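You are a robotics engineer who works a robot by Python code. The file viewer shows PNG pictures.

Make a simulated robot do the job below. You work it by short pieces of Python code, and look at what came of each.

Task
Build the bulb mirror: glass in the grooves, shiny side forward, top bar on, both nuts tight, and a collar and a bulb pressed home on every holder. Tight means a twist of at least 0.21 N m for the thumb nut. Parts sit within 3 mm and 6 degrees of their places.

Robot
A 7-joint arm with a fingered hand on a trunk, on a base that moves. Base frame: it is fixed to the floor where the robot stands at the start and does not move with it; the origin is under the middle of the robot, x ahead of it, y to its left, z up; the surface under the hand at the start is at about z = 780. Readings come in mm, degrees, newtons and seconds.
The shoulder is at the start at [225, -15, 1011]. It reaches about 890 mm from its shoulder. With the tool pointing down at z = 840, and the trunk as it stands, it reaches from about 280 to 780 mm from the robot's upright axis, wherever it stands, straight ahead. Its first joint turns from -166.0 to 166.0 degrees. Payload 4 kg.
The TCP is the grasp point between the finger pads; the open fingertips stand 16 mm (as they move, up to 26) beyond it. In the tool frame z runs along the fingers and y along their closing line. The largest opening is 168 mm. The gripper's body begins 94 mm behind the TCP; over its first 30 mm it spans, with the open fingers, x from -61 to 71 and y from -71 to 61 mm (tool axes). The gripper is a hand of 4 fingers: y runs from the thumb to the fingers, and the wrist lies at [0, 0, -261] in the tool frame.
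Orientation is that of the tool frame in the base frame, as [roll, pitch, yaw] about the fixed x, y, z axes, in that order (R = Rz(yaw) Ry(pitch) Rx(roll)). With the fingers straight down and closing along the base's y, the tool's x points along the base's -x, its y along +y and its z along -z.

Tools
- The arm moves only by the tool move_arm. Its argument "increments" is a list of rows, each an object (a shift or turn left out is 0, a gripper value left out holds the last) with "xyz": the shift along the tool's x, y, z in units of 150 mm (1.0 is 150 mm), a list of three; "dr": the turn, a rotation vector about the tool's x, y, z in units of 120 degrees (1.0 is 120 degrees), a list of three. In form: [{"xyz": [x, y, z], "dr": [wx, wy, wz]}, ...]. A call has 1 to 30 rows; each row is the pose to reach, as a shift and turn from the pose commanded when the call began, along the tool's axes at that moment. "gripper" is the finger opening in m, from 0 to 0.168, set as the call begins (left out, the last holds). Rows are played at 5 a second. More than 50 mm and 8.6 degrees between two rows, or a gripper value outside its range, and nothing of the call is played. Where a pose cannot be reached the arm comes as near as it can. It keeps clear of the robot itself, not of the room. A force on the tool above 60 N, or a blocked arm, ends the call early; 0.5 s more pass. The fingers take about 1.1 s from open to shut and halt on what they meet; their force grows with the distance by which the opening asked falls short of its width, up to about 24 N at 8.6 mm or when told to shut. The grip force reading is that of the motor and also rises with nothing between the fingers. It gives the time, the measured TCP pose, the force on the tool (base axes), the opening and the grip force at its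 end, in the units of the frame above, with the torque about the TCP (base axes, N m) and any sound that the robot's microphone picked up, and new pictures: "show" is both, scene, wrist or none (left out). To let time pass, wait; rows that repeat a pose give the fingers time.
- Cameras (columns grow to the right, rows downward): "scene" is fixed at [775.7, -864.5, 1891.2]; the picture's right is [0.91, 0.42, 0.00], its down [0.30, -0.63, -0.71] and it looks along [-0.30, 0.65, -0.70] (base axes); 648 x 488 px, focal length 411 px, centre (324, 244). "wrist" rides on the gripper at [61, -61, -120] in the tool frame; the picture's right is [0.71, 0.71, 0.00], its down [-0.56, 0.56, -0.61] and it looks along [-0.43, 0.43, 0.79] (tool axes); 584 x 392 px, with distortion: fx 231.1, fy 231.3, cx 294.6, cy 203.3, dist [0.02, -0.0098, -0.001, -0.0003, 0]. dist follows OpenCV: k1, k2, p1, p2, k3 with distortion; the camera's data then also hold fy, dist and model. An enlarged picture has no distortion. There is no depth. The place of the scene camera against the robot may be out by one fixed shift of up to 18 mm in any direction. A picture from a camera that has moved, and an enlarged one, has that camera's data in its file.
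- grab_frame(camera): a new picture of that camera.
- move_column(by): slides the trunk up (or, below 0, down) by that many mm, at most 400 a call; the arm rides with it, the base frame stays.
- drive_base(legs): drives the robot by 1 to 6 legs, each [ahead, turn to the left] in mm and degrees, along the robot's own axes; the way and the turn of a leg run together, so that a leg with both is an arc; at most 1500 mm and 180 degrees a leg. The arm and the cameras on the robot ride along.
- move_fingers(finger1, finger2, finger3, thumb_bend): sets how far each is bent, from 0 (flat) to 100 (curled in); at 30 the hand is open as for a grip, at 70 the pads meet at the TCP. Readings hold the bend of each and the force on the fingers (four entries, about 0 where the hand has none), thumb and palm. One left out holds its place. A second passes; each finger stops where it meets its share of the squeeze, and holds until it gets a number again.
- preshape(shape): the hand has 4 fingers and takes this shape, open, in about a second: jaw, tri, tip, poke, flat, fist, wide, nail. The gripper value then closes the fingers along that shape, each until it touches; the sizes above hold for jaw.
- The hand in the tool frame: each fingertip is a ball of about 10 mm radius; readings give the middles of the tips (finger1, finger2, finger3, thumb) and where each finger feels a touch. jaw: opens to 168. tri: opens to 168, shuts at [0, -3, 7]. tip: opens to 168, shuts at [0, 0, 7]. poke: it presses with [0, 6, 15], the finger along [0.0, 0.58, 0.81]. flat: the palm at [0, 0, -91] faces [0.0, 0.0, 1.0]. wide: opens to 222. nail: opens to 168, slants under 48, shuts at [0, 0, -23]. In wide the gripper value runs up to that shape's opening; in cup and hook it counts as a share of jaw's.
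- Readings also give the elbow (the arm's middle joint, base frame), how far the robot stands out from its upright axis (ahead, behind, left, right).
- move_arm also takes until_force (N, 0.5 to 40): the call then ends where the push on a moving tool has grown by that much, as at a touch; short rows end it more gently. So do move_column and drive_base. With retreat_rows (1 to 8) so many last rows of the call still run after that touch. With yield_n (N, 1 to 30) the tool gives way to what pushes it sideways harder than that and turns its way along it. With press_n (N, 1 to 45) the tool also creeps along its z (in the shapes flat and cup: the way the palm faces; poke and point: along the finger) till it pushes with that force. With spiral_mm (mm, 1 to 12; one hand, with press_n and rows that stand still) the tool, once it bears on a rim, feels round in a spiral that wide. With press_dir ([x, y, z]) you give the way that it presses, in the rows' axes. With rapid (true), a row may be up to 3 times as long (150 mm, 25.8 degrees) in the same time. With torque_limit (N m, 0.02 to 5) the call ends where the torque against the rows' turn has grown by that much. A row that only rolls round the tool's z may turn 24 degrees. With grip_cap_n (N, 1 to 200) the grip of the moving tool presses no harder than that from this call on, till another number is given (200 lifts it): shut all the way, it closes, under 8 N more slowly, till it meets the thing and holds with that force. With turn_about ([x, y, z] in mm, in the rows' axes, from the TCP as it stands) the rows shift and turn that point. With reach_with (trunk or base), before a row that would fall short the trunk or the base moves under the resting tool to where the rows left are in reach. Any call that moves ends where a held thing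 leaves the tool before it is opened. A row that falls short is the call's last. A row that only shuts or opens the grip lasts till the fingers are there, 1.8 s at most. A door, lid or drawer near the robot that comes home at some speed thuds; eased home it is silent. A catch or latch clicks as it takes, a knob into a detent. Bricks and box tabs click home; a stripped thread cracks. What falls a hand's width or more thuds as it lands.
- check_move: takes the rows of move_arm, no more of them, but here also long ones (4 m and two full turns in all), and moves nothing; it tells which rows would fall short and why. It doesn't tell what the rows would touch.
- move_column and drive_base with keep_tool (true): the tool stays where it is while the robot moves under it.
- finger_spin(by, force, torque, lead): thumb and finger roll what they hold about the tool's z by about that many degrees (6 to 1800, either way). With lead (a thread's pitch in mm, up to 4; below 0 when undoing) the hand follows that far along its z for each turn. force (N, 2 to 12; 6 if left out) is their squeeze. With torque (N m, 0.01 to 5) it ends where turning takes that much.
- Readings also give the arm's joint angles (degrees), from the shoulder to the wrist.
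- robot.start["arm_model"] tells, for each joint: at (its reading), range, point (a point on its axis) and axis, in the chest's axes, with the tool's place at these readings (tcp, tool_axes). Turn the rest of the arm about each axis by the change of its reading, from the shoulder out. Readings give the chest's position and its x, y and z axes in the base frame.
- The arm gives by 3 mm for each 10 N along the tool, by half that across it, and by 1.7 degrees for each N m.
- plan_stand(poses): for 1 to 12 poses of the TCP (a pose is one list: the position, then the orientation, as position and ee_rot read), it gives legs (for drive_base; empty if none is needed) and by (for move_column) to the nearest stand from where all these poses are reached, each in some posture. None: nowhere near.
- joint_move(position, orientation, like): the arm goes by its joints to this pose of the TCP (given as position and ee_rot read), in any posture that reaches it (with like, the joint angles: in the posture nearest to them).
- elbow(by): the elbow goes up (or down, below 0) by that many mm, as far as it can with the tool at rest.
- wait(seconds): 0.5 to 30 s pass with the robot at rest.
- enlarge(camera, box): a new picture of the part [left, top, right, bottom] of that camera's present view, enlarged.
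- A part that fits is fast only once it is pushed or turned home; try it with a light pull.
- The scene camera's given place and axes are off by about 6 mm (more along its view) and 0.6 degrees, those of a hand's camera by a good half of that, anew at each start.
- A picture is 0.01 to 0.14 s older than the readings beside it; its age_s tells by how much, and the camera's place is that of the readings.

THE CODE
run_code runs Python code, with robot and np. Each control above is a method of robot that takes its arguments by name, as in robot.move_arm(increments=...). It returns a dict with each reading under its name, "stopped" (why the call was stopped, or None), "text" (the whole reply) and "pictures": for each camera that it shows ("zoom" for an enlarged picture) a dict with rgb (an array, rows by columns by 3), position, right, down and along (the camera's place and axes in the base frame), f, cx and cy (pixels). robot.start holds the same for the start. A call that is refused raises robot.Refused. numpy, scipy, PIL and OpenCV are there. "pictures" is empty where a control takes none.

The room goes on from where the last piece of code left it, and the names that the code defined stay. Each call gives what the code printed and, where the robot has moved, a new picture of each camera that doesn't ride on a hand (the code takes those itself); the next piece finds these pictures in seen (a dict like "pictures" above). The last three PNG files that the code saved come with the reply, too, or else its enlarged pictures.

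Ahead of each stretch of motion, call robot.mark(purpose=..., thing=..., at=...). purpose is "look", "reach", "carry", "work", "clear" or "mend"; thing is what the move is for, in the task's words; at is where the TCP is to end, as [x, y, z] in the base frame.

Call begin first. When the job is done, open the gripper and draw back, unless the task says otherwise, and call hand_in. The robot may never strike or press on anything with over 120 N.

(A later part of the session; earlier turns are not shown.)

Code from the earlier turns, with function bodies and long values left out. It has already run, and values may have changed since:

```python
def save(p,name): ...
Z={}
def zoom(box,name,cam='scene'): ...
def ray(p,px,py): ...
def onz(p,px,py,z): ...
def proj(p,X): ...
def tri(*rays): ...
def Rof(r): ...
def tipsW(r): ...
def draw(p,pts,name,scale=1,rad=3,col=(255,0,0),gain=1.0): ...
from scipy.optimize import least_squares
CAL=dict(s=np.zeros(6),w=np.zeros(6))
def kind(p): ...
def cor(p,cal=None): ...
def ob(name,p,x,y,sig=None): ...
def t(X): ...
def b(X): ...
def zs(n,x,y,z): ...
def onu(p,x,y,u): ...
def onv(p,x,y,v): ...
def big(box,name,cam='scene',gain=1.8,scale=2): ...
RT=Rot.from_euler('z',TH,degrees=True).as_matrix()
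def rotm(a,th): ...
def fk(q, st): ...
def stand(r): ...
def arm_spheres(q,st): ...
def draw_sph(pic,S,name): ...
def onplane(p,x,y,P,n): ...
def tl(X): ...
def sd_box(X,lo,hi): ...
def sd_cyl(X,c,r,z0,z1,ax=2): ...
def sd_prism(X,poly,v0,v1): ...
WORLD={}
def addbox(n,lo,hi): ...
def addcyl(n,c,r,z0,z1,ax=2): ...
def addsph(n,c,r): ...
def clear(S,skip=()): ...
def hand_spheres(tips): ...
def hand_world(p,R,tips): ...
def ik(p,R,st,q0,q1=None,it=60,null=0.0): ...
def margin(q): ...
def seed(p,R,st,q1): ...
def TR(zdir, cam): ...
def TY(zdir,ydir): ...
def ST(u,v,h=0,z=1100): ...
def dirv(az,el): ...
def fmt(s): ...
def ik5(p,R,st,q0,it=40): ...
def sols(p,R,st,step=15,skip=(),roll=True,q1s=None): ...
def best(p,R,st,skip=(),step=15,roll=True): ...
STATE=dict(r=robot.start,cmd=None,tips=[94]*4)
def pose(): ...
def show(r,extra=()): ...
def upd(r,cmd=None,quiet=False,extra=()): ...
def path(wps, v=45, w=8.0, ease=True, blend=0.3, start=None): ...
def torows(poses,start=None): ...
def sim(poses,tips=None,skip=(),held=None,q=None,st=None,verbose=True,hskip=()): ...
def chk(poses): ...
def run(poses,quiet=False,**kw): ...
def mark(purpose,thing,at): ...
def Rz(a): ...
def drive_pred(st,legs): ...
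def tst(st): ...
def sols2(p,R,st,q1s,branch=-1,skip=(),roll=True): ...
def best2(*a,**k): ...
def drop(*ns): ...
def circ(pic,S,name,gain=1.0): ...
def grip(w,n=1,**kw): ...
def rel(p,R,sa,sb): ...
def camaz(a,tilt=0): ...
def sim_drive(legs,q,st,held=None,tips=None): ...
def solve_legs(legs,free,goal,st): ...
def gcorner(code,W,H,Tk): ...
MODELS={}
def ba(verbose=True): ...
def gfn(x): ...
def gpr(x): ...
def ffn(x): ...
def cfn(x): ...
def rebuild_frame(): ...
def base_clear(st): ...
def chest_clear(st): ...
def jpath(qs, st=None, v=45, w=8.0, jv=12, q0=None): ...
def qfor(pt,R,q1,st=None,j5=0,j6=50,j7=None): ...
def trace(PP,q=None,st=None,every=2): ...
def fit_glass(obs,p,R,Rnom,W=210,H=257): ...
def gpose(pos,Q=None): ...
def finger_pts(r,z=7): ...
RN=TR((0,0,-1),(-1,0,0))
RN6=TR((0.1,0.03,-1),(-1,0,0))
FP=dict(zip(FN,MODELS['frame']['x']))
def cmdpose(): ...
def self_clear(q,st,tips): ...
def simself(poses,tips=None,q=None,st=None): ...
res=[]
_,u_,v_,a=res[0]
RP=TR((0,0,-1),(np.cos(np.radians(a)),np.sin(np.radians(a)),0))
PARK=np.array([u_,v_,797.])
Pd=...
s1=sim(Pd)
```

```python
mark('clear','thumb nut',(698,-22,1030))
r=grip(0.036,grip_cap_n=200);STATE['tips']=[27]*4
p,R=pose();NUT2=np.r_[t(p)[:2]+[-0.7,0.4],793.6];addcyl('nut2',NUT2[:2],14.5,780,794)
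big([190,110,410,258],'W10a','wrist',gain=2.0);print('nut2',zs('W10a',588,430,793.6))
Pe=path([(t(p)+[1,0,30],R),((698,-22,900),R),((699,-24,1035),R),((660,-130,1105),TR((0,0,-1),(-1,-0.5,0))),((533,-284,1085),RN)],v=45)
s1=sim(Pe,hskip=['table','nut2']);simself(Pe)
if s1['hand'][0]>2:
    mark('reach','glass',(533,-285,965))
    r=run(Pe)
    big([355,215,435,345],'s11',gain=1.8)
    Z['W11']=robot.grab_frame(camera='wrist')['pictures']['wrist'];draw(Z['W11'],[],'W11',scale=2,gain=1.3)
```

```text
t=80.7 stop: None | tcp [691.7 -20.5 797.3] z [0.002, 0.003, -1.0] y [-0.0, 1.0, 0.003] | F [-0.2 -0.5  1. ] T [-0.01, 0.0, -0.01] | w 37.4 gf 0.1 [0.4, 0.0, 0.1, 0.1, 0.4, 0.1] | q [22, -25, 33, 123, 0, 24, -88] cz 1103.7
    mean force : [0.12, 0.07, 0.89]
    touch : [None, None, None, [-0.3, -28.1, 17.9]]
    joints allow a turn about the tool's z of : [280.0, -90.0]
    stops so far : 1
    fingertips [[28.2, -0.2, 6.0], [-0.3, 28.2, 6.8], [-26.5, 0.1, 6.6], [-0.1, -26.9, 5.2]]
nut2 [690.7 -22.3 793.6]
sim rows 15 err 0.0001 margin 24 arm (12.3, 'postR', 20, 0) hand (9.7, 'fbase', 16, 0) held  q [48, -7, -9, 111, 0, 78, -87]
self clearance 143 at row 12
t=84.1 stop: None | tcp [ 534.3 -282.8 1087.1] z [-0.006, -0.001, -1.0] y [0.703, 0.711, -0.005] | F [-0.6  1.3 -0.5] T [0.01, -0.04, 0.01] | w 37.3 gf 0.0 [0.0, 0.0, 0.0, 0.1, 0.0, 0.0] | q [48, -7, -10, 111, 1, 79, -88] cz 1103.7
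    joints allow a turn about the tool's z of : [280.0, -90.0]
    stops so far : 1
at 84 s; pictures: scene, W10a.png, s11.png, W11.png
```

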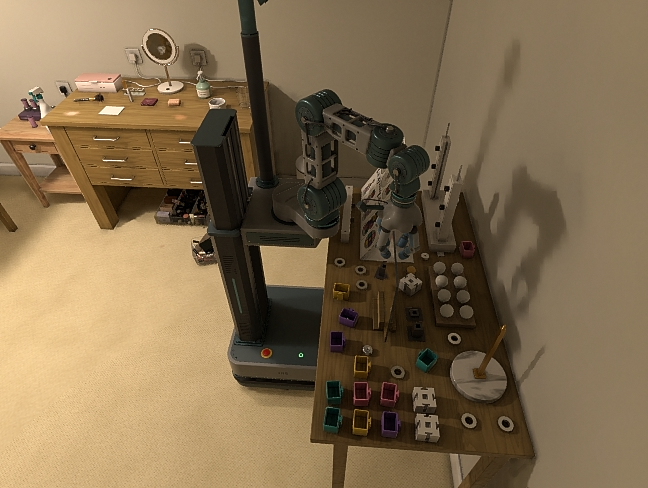

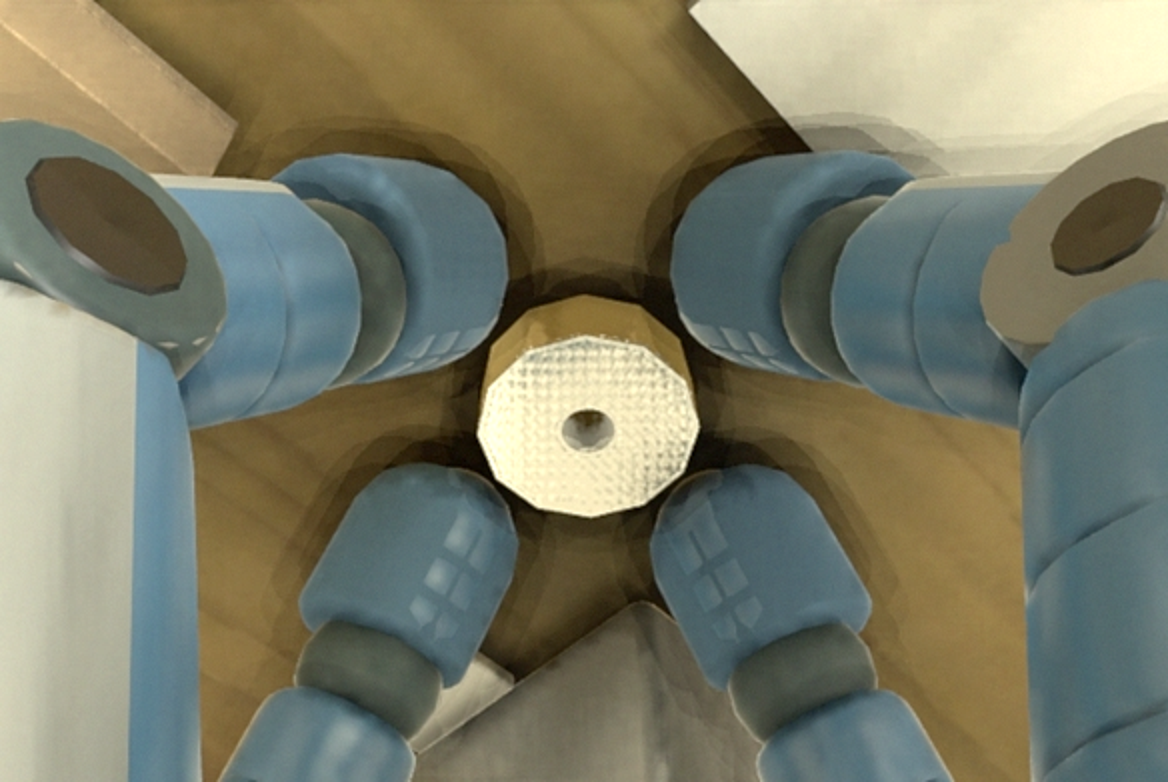

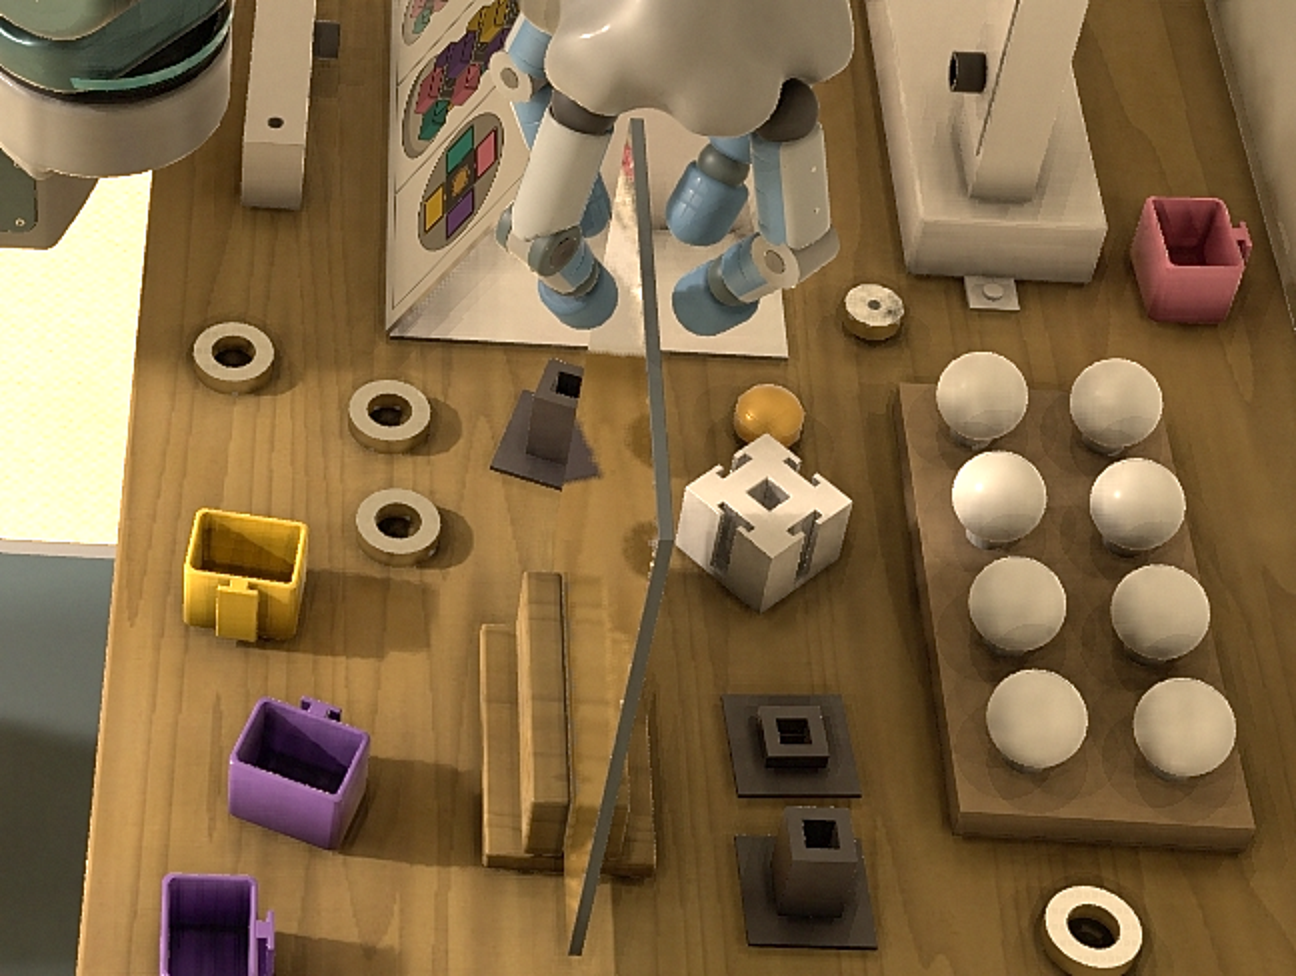

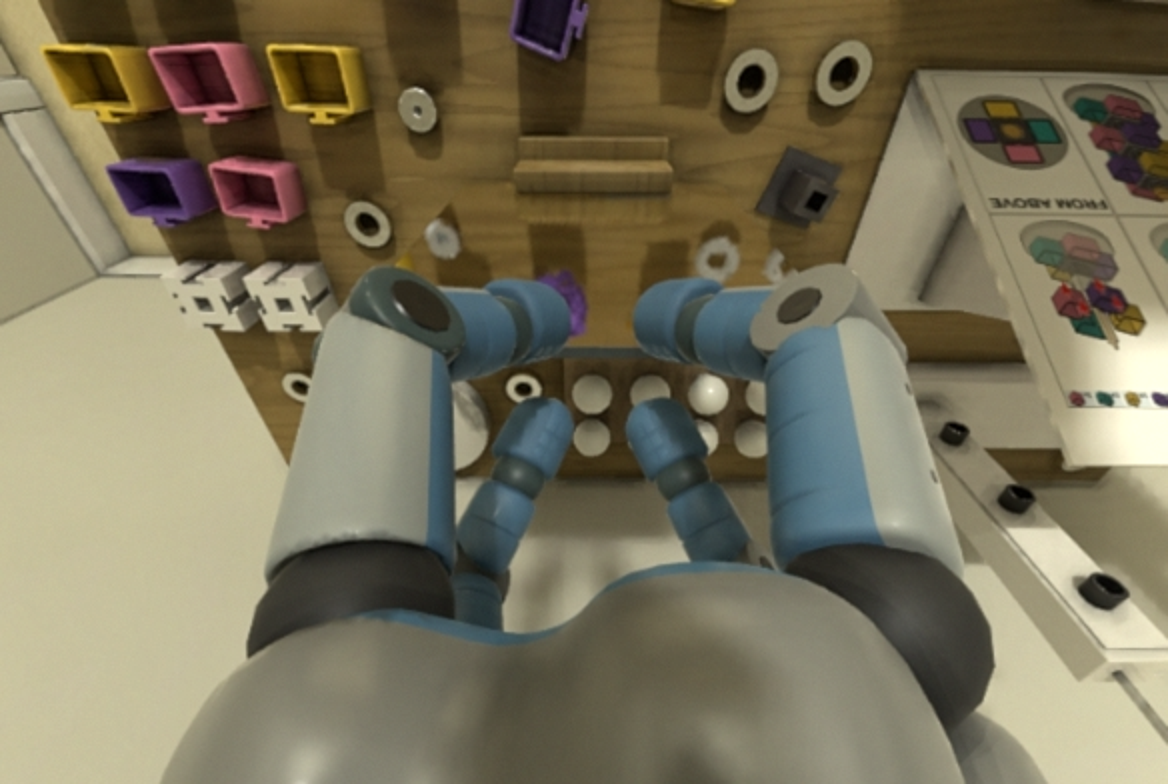

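```python
gn=onv(Z['s11'],666,539,-389);gf=zs('s11',638,119,gn[2]);gb=zs('s11',575,953,792);print(gn,gf,gb,zs('W11',301,176,1049))
X,e=tri(ray(cor(Z['s11']),874,304),ray(cor(Z['W10a']),588,430));print('nut2',t(X),e)
ug=((gn[0]+gf[0])/2*173+gb[0]*84)/257;print(ug)
Pf=path([((ug+0.3,-284.5,1060),RN),((ug,-284.5,974),RN)],v=25)
r=run(Pf,gripper=0.046)
r=run(path([((ug,-284.5,963),RN)],v=4,ease=False),until_force=2);print(r.get('touch'))
big([355,215,435,345],'s11',gain=1.8)
```

```text
[ 538.5 -389.  1050.4] [ 540.  -177.9 1050.4] [ 533.7 -388.5  792. ] [ 540.6 -282.8 1049. ]
nut2 [689.  -24.2 797.6] [0.2, 0.2]
537.4249737848618
t=85.9 stop: None | tcp [ 537.1 -285.5  975.3] z [0.002, -0.002, -1.0] y [0.708, 0.706, -0.0] | F [0.1 0.2 0.1] T [-0.03, 0.03, -0.03] | w 46.9 gf 0.1 [0.1, 0.0, 0.0, 0.1, 0.0, 0.1] | q [48, -7, -2, 127, 0, 56, -86] cz 1103.7
    joints allow a turn about the tool's z of : [280.0, -100.0]
    stops so far : 1
t=87.2 stop: None | tcp [ 537.4 -282.7  964.1] z [0.002, -0.002, -1.0] y [0.708, 0.706, -0.0] | F [-0.1  0.7  0.3] T [-0.02, 0.01, 0.04] | w 46.9 gf 0.0 [0.1, 0.1, 0.0, 0.0, 0.0, 0.0] | q [48, -7, -1, 128, 0, 53, -86] cz 1103.7
    joints allow a turn about the tool's z of : [280.0, -100.0]
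    stops so far : 1
None
at 87 s; pictures: scene, s11.png
```

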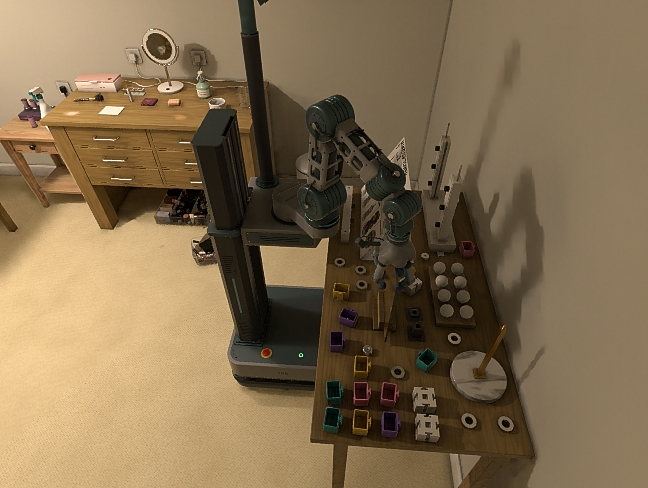

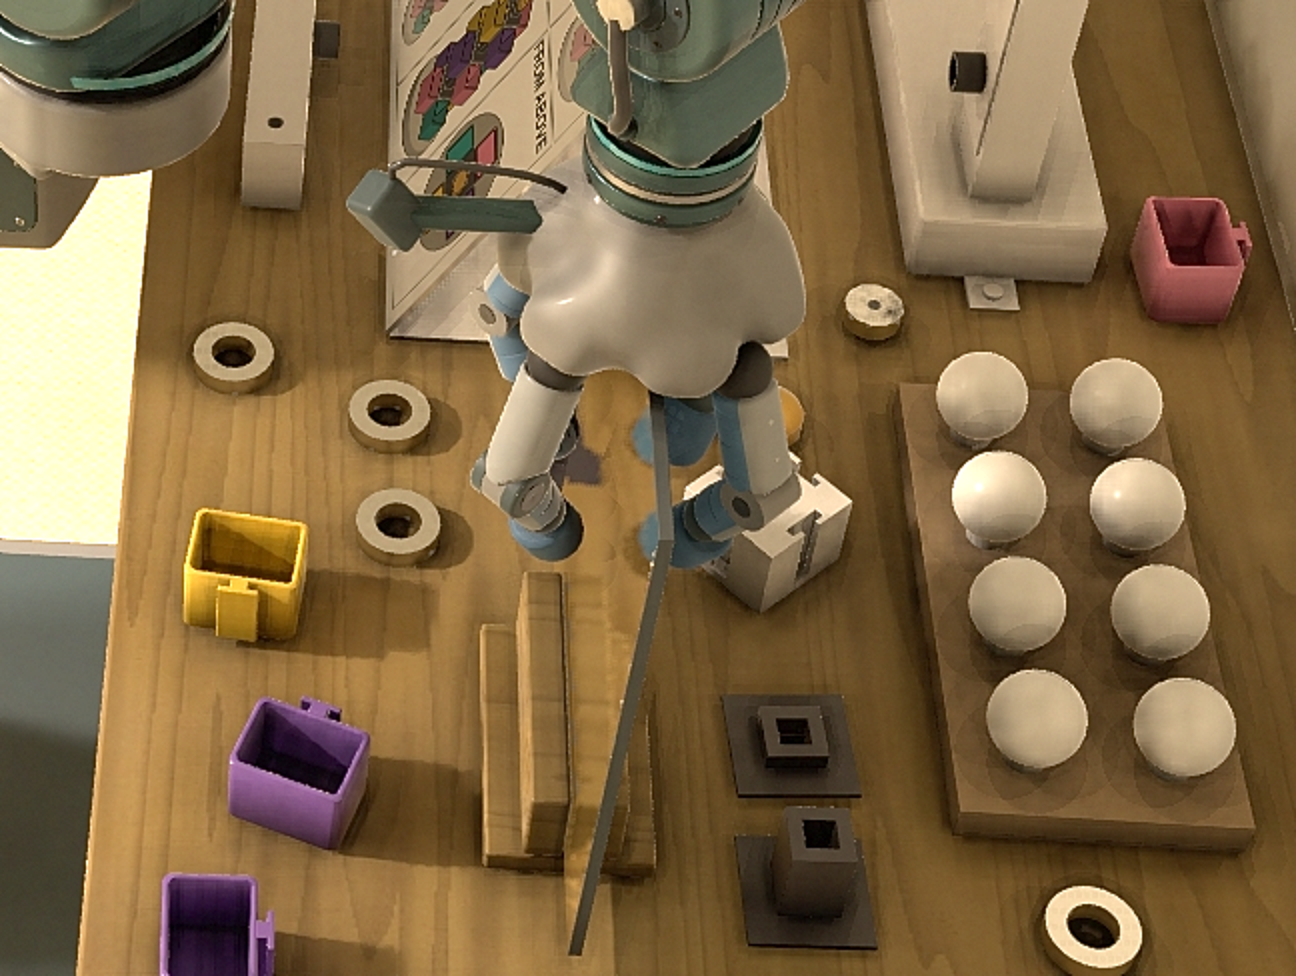

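```python
r=grip(0.0);STATE['tips']=[13]*4
mark('carry','glass',(753.5,179.5,993))
p,R=pose()
r=run(path([(t(p)+[-1.5,0,20],R),(t(p)+[-2.5,0,62],R)],v=22));print(r['fingertips'])
WORLD.pop('glass')
Z['W12']=robot.grab_frame(camera='wrist')['pictures']['wrist'];draw(Z['W12'],[],'W12',scale=2,gain=1.3)
big([355,205,435,335],'s12',gain=1.8)
go=RN.T@RT@[0,0,-172.];gQ=RN.T@RT
GL=np.array([np.r_[go+gQ@[0,v_,z_],4] for v_ in np.linspace(-105,105,8) for z_ in np.linspace(0,258,7)])
def Ry(a): return rotm((0,1,0),np.radians(a))
def Rx(a): return rotm((1,0,0),np.radians(a))
pre=gpose((625,179.5,1083),RT@Ry(-4))
print(pre[0],t(pre[1][:,2]))
Pg=path([((545,-250,1150),RN),((590,-130,1240),TR((0.05,0,-1),(-1,0,0))),pre],v=40)
s1=sim(Pg,held=GL);simself(Pg);trace(Pg)
st2=drive_pred(stand(STATE['r']),[[100,0]])[-1];sim_drive([[100,0]],s1['q'],stand(STATE['r']),GL)
a=fk(s1['q'],st2)[:2]
Ph=path([gpose((753.5,179.5,1082),RT@Ry(-4)),gpose((753.5,179.5,1068),RT@Ry(-3)),gpose((753.5,179.5,1045)),gpose((753.5,179.5,821))],start=a,v=15)
sim(Ph,q=s1['q'],st=st2);trace(Ph,q=s1['q'],st=st2,every=3)
```

```text
t=89.1 stop: None | tcp [ 537.3 -282.6  964.2] z [0.002, -0.002, -1.0] y [0.708, 0.706, -0.0] | F [-1.   0.1  0.7] T [0.01, -0.0, 0.01] | w 12.4 gf 19.9 [2.0, 1.8, 1.0, 0.0, 0.9, 0.1] | q [48, -7, -1, 128, 0, 53, -86] cz 1103.7
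    mean force : [0.01, -0.07, 0.38]
    touch : [[8.7, 5.7, 7.5], [6.0, 10.2, 6.4], [-11.1, -5.6, 6.0], [-5.1, -9.0, 7.0]]
    joints allow a turn about the tool's z of : [280.0, -100.0]
    stops so far : 1
    fingertips [[15.4, -0.3, 7.9], [-0.2, 15.5, 6.8], [-16.7, 0.2, 7.1], [-0.1, -14.8, 5.9]]
t=90.5 stop: None | tcp [ 535.8 -283.7 1025.9] z [0.004, -0.004, -1.0] y [0.708, 0.706, -0.0] | F [ 0.4  0.2 -4.8] T [0.02, -0.04, 0.0] | w 11.3 gf 23.8 [19.2, 19.5, 20.0, 0.0, 21.5, 0.0] | q [48, -7, -7, 121, 0, 66, -86] cz 1103.7
    touch : [[8.1, 3.7, 5.2], [3.7, 9.2, 5.0], [-8.9, -3.3, 6.1], [-4.4, -7.8, 6.6]]
    joints allow a turn about the tool's z of : [280.0, -90.0]
    stops so far : 1
[[12.3, 0.4, 4.9], [-0.7, 13.8, 5.3], [-13.1, 0.2, 6.4], [0.0, -12.0, 5.2]]
[ 613.   179.5 1254.6] [ 0.1 -0.  -1. ]
sim rows 17 err 0.0004 margin 5 arm (115.7, 'card', 2, 12) hand (163.1, 'studR', 27, 12) held (17.1, 'card', 49, 7) q [-15, -10, -8, 75, -5, 110, -15]
self clearance 92 at row 11
0 [ 537. -279. 1043.] [ 48.  -7.  -9. 119.   0.  70. -86.] tilt 0
2 [ 542. -261. 1111.] [ 45.  -7. -12. 108.   0.  83. -84.] tilt 0
4 [ 556. -221. 1172.] [ 41. -10. -14.  98.   4.  95. -81.] tilt 1
6 [ 578. -161. 1217.] [ 33. -10. -14.  89.   4. 103. -71.] tilt 2
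8 [ 593.  -92. 1242.] [ 24. -11. -16.  85.   2. 108. -60.] tilt 3
10 [ 599.  -14. 1245.] [ 12. -11. -18.  85.   0. 109. -47.] tilt 3
12 [ 604.   64. 1249.] [  0. -10. -16.  84.  -2. 109. -33.] tilt 4
14 [ 610.  142. 1253.] [-10. -10. -12.  79.  -4. 109. -21.] tilt 4
16 [ 613.  180. 1255.] [-15. -10.  -8.  75.  -5. 110. -15.] tilt 4
drive end [ 254.3   26.7   -0.  1103.7] base 26 arm (34.5, 'card', 2) hand (142.9, 'wall', 13) held (9.0, 'postR', 0)
sim rows 22 err 0.0001 margin 5 arm (32.0, 'card', 2, 17) hand (54.4, 'postR', 33, 17) held  q [-11, -13, 0, 120, 0, 60, -21]
0 [ 719.  179. 1254.] [-15. -10.  -7.  74.  -5. 110. -16.] tilt 4
3 [ 746.  180. 1236.] [-13. -10.  -2.  73.  -3. 107. -19.] tilt 2
6 [ 753.  180. 1194.] [-12. -11.  -2.  82.  -0. 101. -22.] tilt 0
9 [ 753.  180. 1151.] [-12. -12.  -4.  93.  -0.  92. -22.] tilt 0
12 [ 753.  180. 1108.] [-11. -12.  -5. 102.   0.  83. -21.] tilt 0
15 [ 753.  180. 1064.] [-11. -13.  -4. 110.   0.  74. -21.] tilt 0
18 [ 753.  180. 1021.] [-11. -13.  -2. 116.   0.  66. -21.] tilt 0
21 [753. 180. 993.] [-11. -13.   0. 120.   0.  60. -21.] tilt 0
at 91 s; pictures: scene, W12.png, s12.png
```

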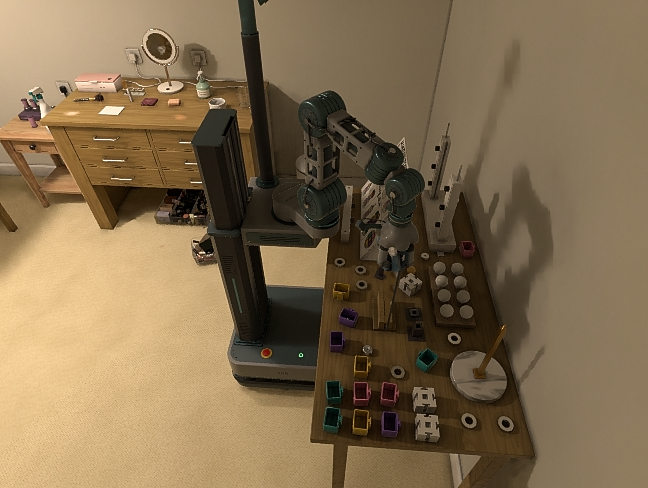

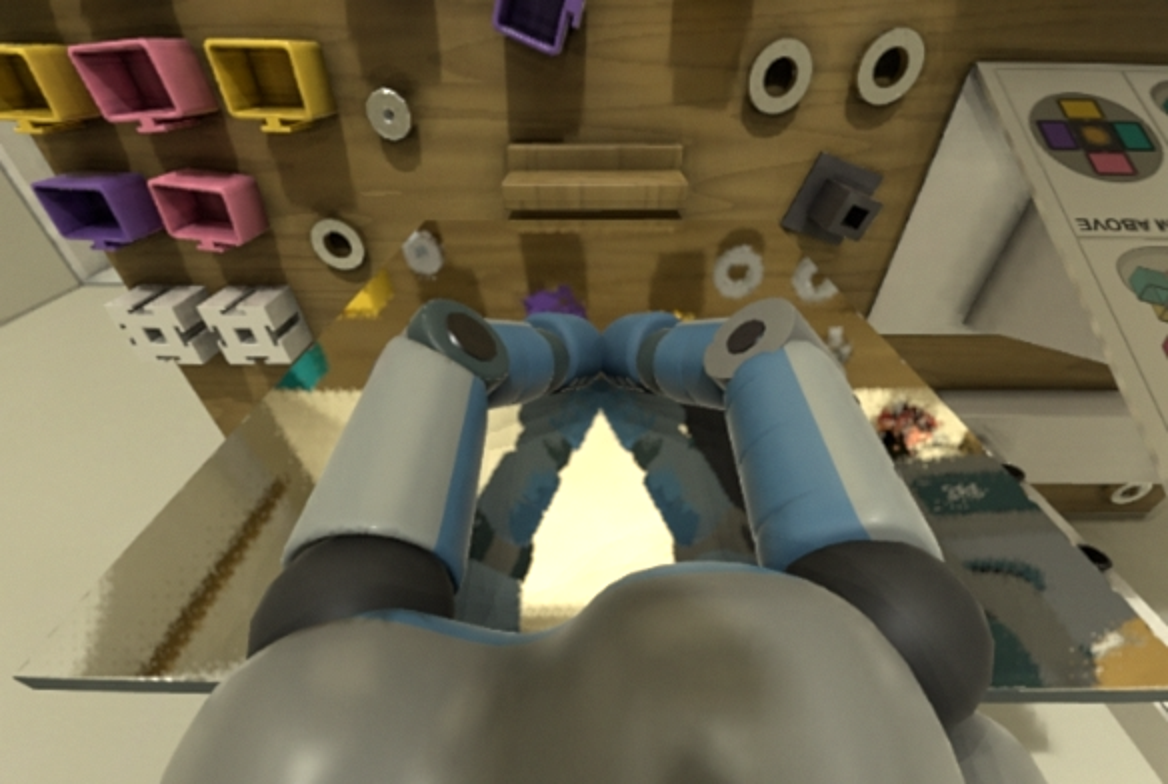

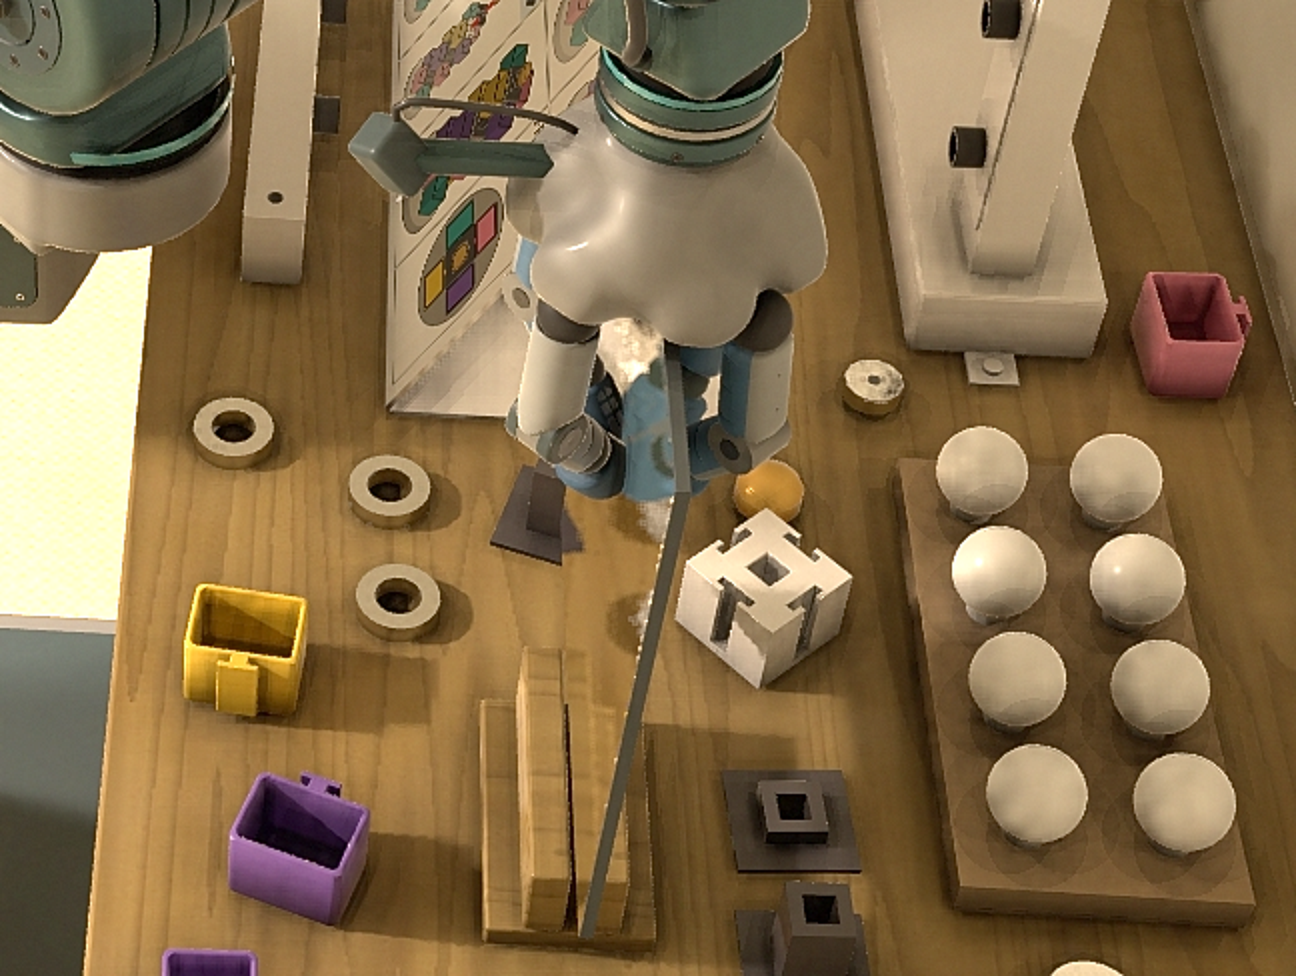

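```python
Pg=path([((545,-270,1150),RN),((575,-190,1245),TR((0.06,0,-1),(-1,0,0))),pre],v=40)
s1=sim(Pg,held=GL);c=chk(Pg)
if 'every row' in c['text'] and s1['held'][0]>20:
    r=run(Pg)
    if not r['stopped']:
        r=upd(robot.drive_base(legs=[[100,0]]));print(tst(stand(r)),chest_clear(stand(r)),clear(arm_spheres(r['joint angles'],stand(r))[0])[:2])
        Z['W13']=robot.grab_frame(camera='wrist')['pictures']['wrist'];draw(Z['W13'],[],'W13',scale=2,gain=1.2)
        big([150,60,450,180],'W13a','wrist',gain=1.3)
        big([410,70,490,190],'s13',gain=1.6)
```

```text
sim rows 18 err 0.0002 margin 5 arm (115.7, 'card', 2, 13) hand (167.3, 'studR', 27, 13) held (29.7, 'card', 35, 9) q [-16, -9, -8, 75, -5, 110, -16]
check: every row is in reach
fingertips at the last pose, as now bent (base frame): [[494.0, 396.0, 1248.0], [510.0, 403.0, 1249.0], [517.0, 386.0, 1249.0], [500.0, 380.0, 1248.0]]
t=95.3 stop: None | tcp [ 611.7  177.8 1253.4] z [0.07, -0.001, -0.998] y [0.701, 0.712, 0.049] | F [ 0.  -0.5 -5. ] T [0.01, 0.03, -0.07] | w 11.2 gf 24.0 [20.1, 20.7, 22.3, 0.2, 24.2, 0.0] | q [-16, -9, -9, 76, -5, 110, -16] cz 1103.7
    touch : [[8.1, 3.8, 5.5], [3.9, 8.6, 4.8], [-9.1, -3.6, 4.8], [-4.5, -8.3, 4.9]]
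    joints allow a turn about the tool's z of : [210.0, -170.0]
    stops so far : 1
t=97.1 stop: None | tcp [ 713.2  178.  1252.7] z [0.07, -0.001, -0.998] y [0.701, 0.712, 0.049] | F [ 0.3  0.4 -5.3] T [-0.01, 0.01, 0.03] | w 11.2 gf 23.8 [20.1, 20.7, 22.3, 0.1, 24.2, 0.0] | q [-16, -9, -9, 76, -5, 110, -16] cz 1103.9
    touch : [[7.8, 3.7, 5.4], [4.1, 8.9, 4.3], [-8.6, -4.8, 5.1], [-3.9, -7.3, 5.1]]
    stops so far : 1
[ 256.7   26.3   -0.  1103.9] (44.9, 'bar', 4) [(32.8, 'card', 2), (43.5, 'gusR', 2)]
at 97 s; pictures: scene, W13.png, W13a.png, s13.png
```

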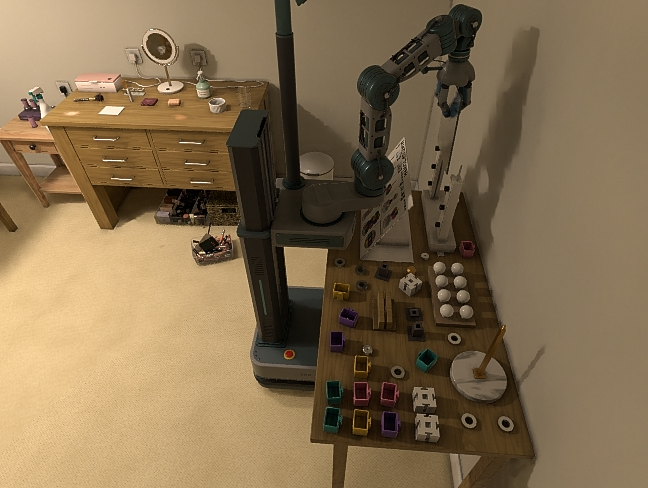

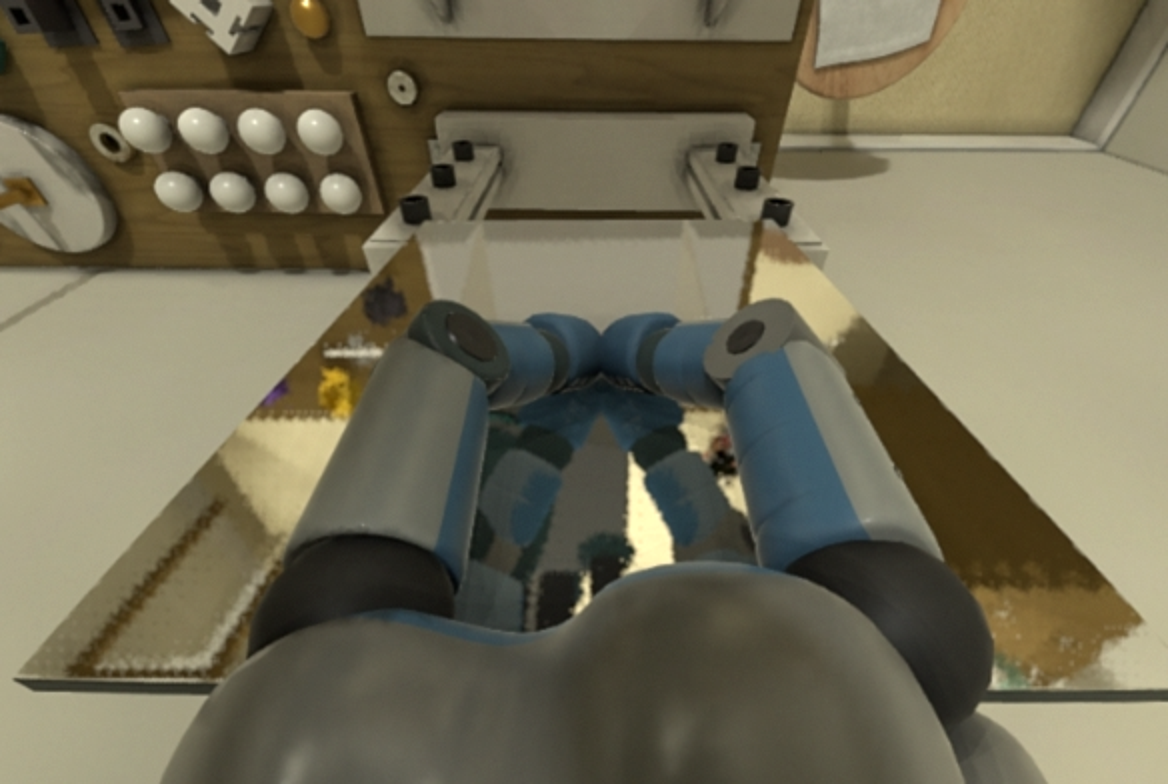

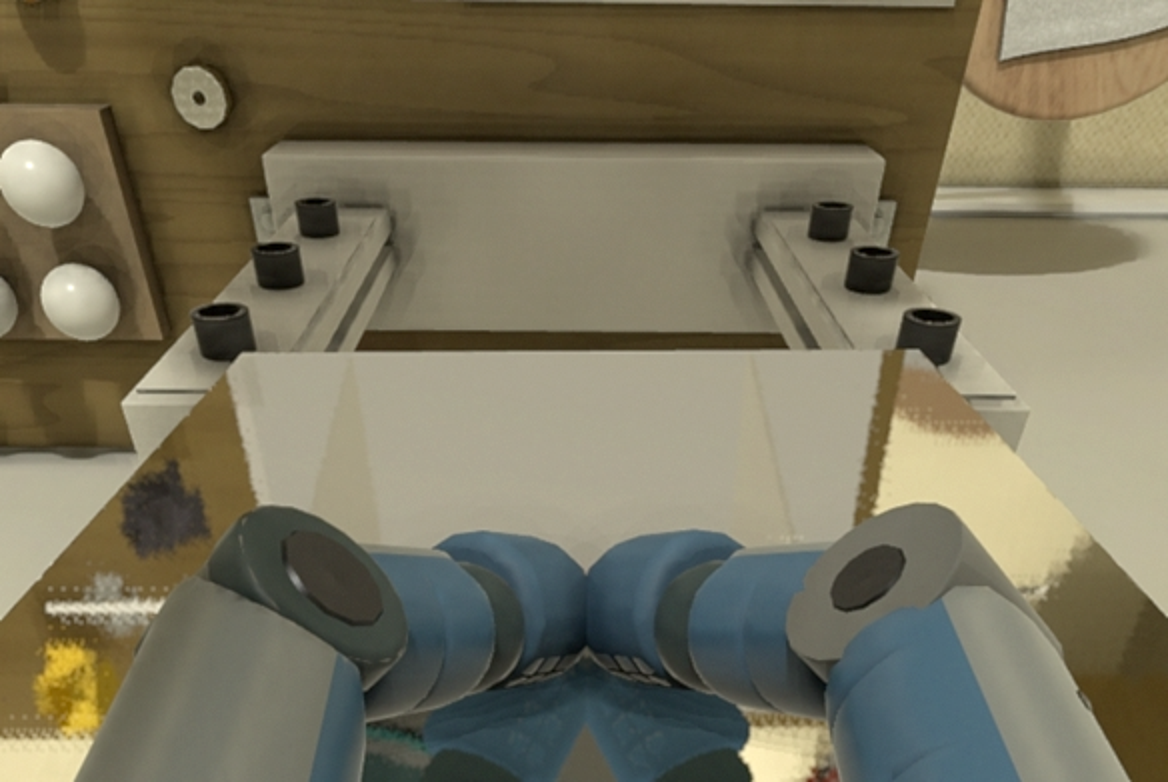

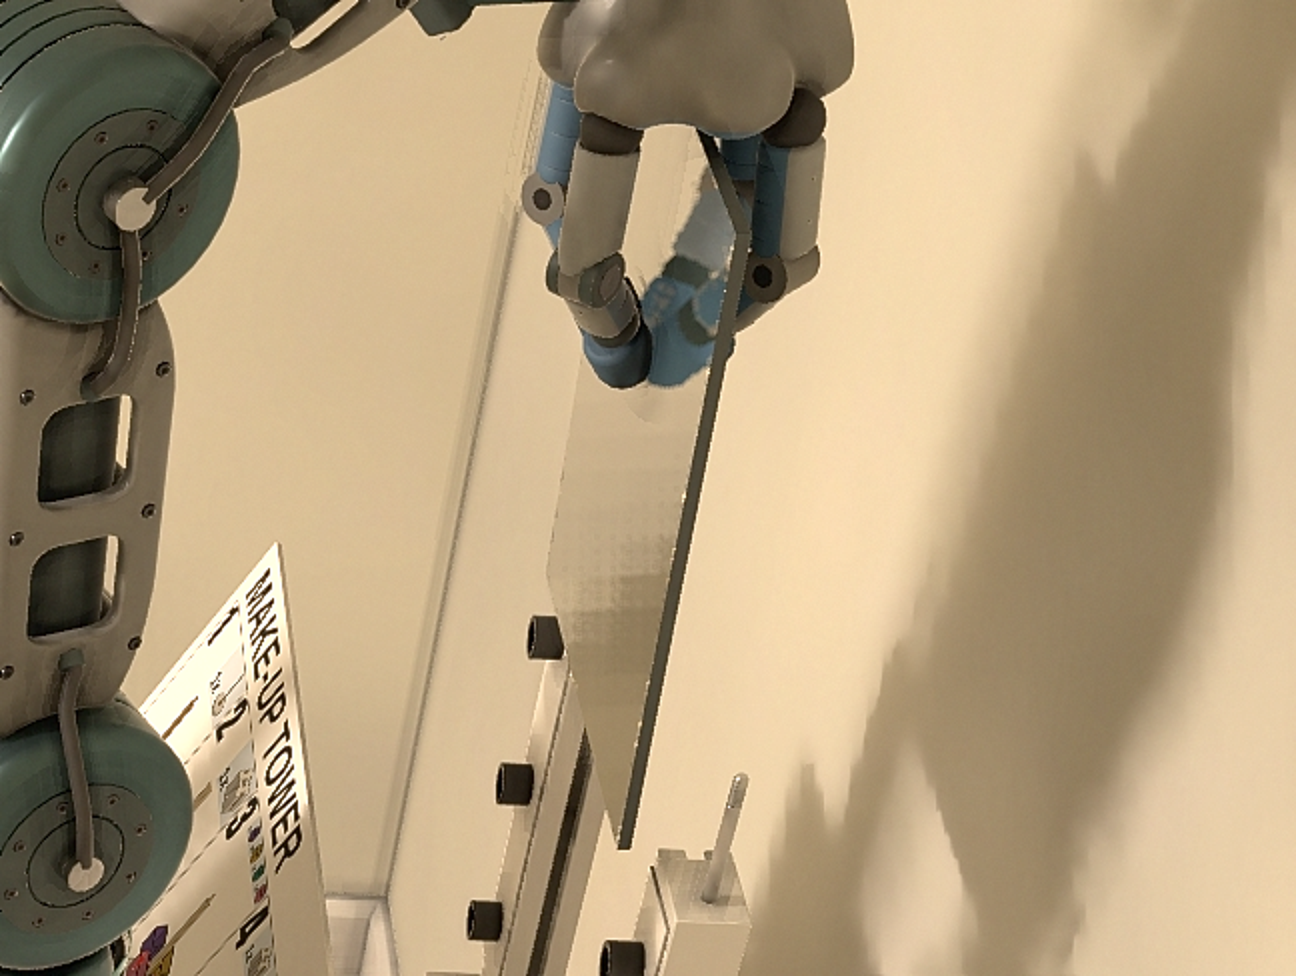

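```python
def reloc(pic,obs,st=(0.7,0.7,0.7,0.12,0.12,0.12),verbose=True):
    # small pose correction of one picture from known landmarks (table axes); returns a picture whose cor() includes it
    base=CAL[kind(pic)];k=pic['f']/(411 if kind(pic)=='s' else 231)
    def f(x):
        pc=cor(pic,{kind(pic):base+x});return np.concatenate([((proj(pc,b(X))-uv)/k/0.3) for X,uv in obs]+[x/np.array(st)])
    r0=f(np.zeros(6))[:-6]*0.3;s=least_squares(f,np.zeros(6),loss='soft_l1',f_scale=2)
    if verbose: print('reloc before',np.round(r0,1),'\n      after',np.round(s.fun[:-6]*0.3,1),'x',np.round(s.x,2).tolist())
    return s.x
def withcal(pic,dx):
    q=dict(pic);q['dcal']=np.array(dx);return q
_cor=cor
def cor(p,cal=None):
    c=dict(cal or CAL)
    if 'dcal' in p: c={kind(p):c[kind(p)]+p['dcal']}
    return _cor(p,c)
FPT={k:t(v_) for k,v_ in ffn(MODELS['frame']['x']).items()}
dx=reloc(Z['W13a'],[(FPT[n],uv) for n,uv in dict(pRfo=(122,403),pLfo=(1029,411),hR3=(220,313),hL3=(932,316),hR2=(275,248),hL2=(873,253),hR1=(316,202),hL1=(831,207)).items()])
ds=reloc(Z['s13'],[(FPT[n],uv) for n,uv in dict(stR=(740,780),sfR=(710,897),pRfi=(657,849),hL2=(501,783),hL1=(471,919),hL3=(532,637)).items()],st=(0.7,0.7,0.01,0.01,0.01,0.01))
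p,R=pose()
A=withcal(Z['W13a'],dx);Bs=withcal(Z['s13'],ds)
go,gQ=fit_glass([('BOf',A,(242,352)),('BIf',A,(919,350)),('TOf',withcal(Z['W13'],dx),(6.3,339.2)),('BOf',Bs,(618,849)),('BOb',Bs,(631,849)),('BIf',Bs,(546,575)),('TOf',Bs,(737,232)),('TOb',Bs,(751,233))],p,R,RT)
print(FP['u'],FP['v'],FP['z'],FP['yaw'],'groove centres from the scene',zs('fr1',680,440,1078.5),zs('fr2',731,395,1078.5))
print('groove mouth L',zs('fr1',663,432,1078.5),zs('fr1',697,432,1078.5),zs('fr1',662,449,1078.5),zs('fr1',702,449,1078.5),'R',zs('fr2',701,381,1078.5),zs('fr2',758,386,1078.5),zs('fr2',709,408,1078.5),zs('fr2',756,410,1078.5))
```

```text
reloc before [-0.6  0.2  1.6  0.6 -0.3 -0.3  1.2  0.9 -0.2  0.   1.3  0.4 -0.3 -0.1  1.2  0.2] 
      after [-0.1  0.1  0.2 -0.1 -0.1 -0.3  0.   0.4 -0.2  0.1  0.3  0.1 -0.4  0.   0.3 -0.1] x [0.24, 1.14, -2.58, -0.04, 0.01, 0.14]
reloc before [ 0.2  0.1 -0.2  0.5  0.2 -0.   0.   0.   0.1  0.2  0.1 -0.1] 
      after [ 0.1 -0.  -0.2  0.4  0.2 -0.1 -0.  -0.   0.1  0.1  0.  -0.2] x [0.16, 0.29, -0.0, -0.0, 0.0, 0.0]
res [-0.7  0.5 -1.  -0.2  0.1 -0.6 -0.2 -1.2 -0.3 -1.3 -0.3 -1.6  0.2 -0.1  0.3 -0.3 -0.5]
bottom middle [ 721.3  178.9 1084.9] turns about u,v,z [ 0.6 -2.4  0.7]
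753.5473633119537 179.49053214290916 1078.526068539379 -0.35520721850637027 groove centres from the scene [ 753.6  282.7 1078.5] [ 751.9   75.8 1078.5]
groove mouth L [ 750.3  285.9 1078.5] [ 757.8  286.4 1078.5] [ 749.   278.6 1078.5] [ 757.9  279.1 1078.5] R [ 748.2   79.  1078.5] [ 756.1   78.2 1078.5] [ 748.3   72.4 1078.5] [ 754.8   72.3 1078.5]
at 97 s; pictures: none, as the robot has not moved
```

```python
obsG=[('BOf',A,(242,352)),('BIf',A,(919,350)),('TOf',withcal(Z['W13'],dx),(6.3,339.2)),('BOf',Bs,(618,849)),('BOb',Bs,(631,849)),('BIf',Bs,(546,575)),('TOf',Bs,(737,232)),('TOb',Bs,(751,233))]
for W_,H_ in [(211,258),(212,260),(213,260),(214,261)]:
    print(W_,H_);fit_glass(obsG,p,R,RT,W_,H_)
big([425,135,470,185],'s13b',gain=1.5)
```

```text
211 258
res [-0.6  0.4 -0.7 -0.2  0.1 -0.5 -0.2 -0.8 -0.3 -0.8 -0.3 -1.4  0.1 -0.1  0.2 -0.4 -0.6]
bottom middle [ 721.7  179.2 1083.9] turns about u,v,z [ 0.6 -2.4  0.7]
212 260
res [-0.   0.3 -0.4 -0.2 -0.  -0.3 -0.2 -0.1 -0.2 -0.1 -0.2 -0.8  0.  -0.3  0.2 -0.5 -0.7]
bottom middle [ 722.3  179.8 1082. ] turns about u,v,z [ 0.5 -2.6  0.6]
213 260
res [-0.4  0.3 -0.1 -0.1  0.  -0.3 -0.1  0.1 -0.2  0.  -0.2 -0.8 -0.  -0.3  0.1 -0.5 -0.7]
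bottom middle [ 722.4  179.9 1081.8] turns about u,v,z [ 0.4 -2.6  0.6]
214 261
res [-0.3  0.2  0.2 -0.1 -0.  -0.2 -0.1  0.5 -0.1  0.5 -0.1 -0.5 -0.1 -0.4  0.1 -0.6 -0.7]
bottom middle [ 722.7  180.2 1080.8] turns about u,v,z [ 0.4 -2.6  0.5]
at 97 s; pictures: s13b.png
```

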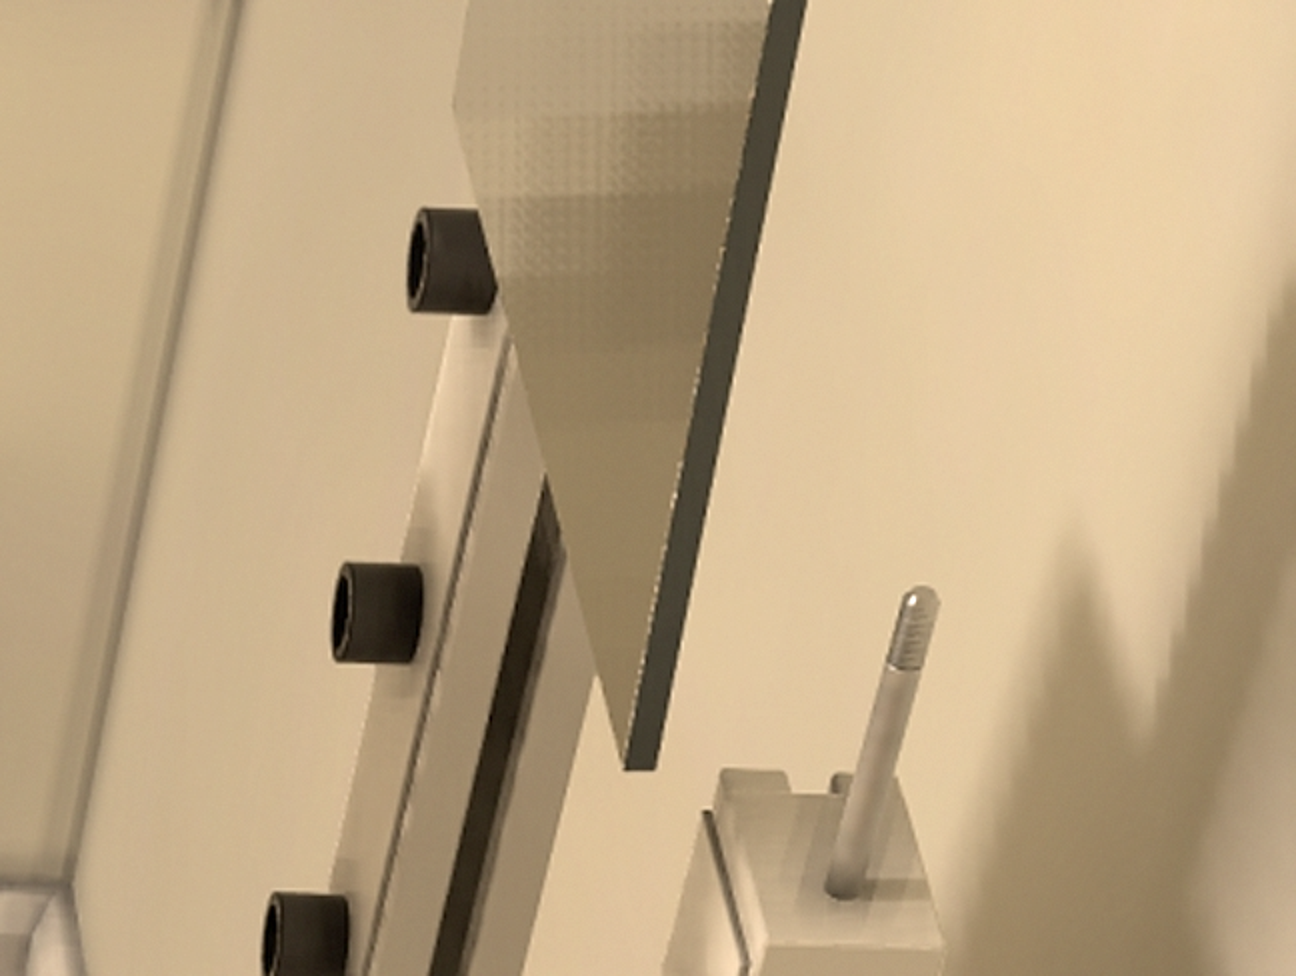

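```python
go,gQ=fit_glass(obsG,p,R,RT,212.5,260)
QF=RT@Rz(-0.4)
Ph=path([gpose((730,179.5,1085),QF@Ry(-2.6)),gpose((752.8,179.4,1084),QF@Ry(-2.2))],v=10)
s1=sim(Ph);c=chk(Ph)
if 'every row' in c['text']:
    r=run(Ph)
    Z['W14']=robot.grab_frame(camera='wrist')['pictures']['wrist']
    big([150,60,450,180],'W14a','wrist',gain=1.3)
    big([410,70,490,190],'s14',gain=1.6);big([428,132,473,182],'s14b',gain=1.5)
```

```text
res [-0.2  0.3 -0.3 -0.2 -0.  -0.3 -0.1 -0.  -0.2 -0.  -0.2 -0.8  0.  -0.3  0.1 -0.5 -0.7]
bottom middle [ 722.3  179.8 1081.9] turns about u,v,z [ 0.5 -2.6  0.6]
sim rows 6 err 0.0001 margin 4 arm (32.4, 'card', 2, 5) hand (110.6, 'wall', 13, 5) held  q [-15, -8, -2, 68, -6, 111, -17]
check: every row is in reach
fingertips at the last pose, as now bent (base frame): [[617.0, 446.0, 1250.0], [633.0, 452.0, 1251.0], [640.0, 435.0, 1251.0], [623.0, 430.0, 1250.0]]
t=98.8 stop: None | tcp [ 747.4  179.6 1256. ] z [0.064, -0.011, -0.998] y [0.714, 0.699, 0.038] | F [ 0.4  0.5 -5.5] T [0.02, 0.01, 0.04] | w 11.8 gf 23.9 [20.9, 21.3, 24.0, 0.1, 25.8, 0.0] | q [-15, -8, -1, 67, -6, 111, -16] cz 1103.9
    touch : [[8.3, 4.4, 4.9], [4.1, 9.8, 4.8], [-8.9, -4.5, 5.2], [-4.2, -7.2, 4.9]]
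    joints allow a turn about the tool's z of : [210.0, -170.0]
    stops so far : 1
at 99 s; pictures: scene, W14a.png, s14.png, s14b.png
```

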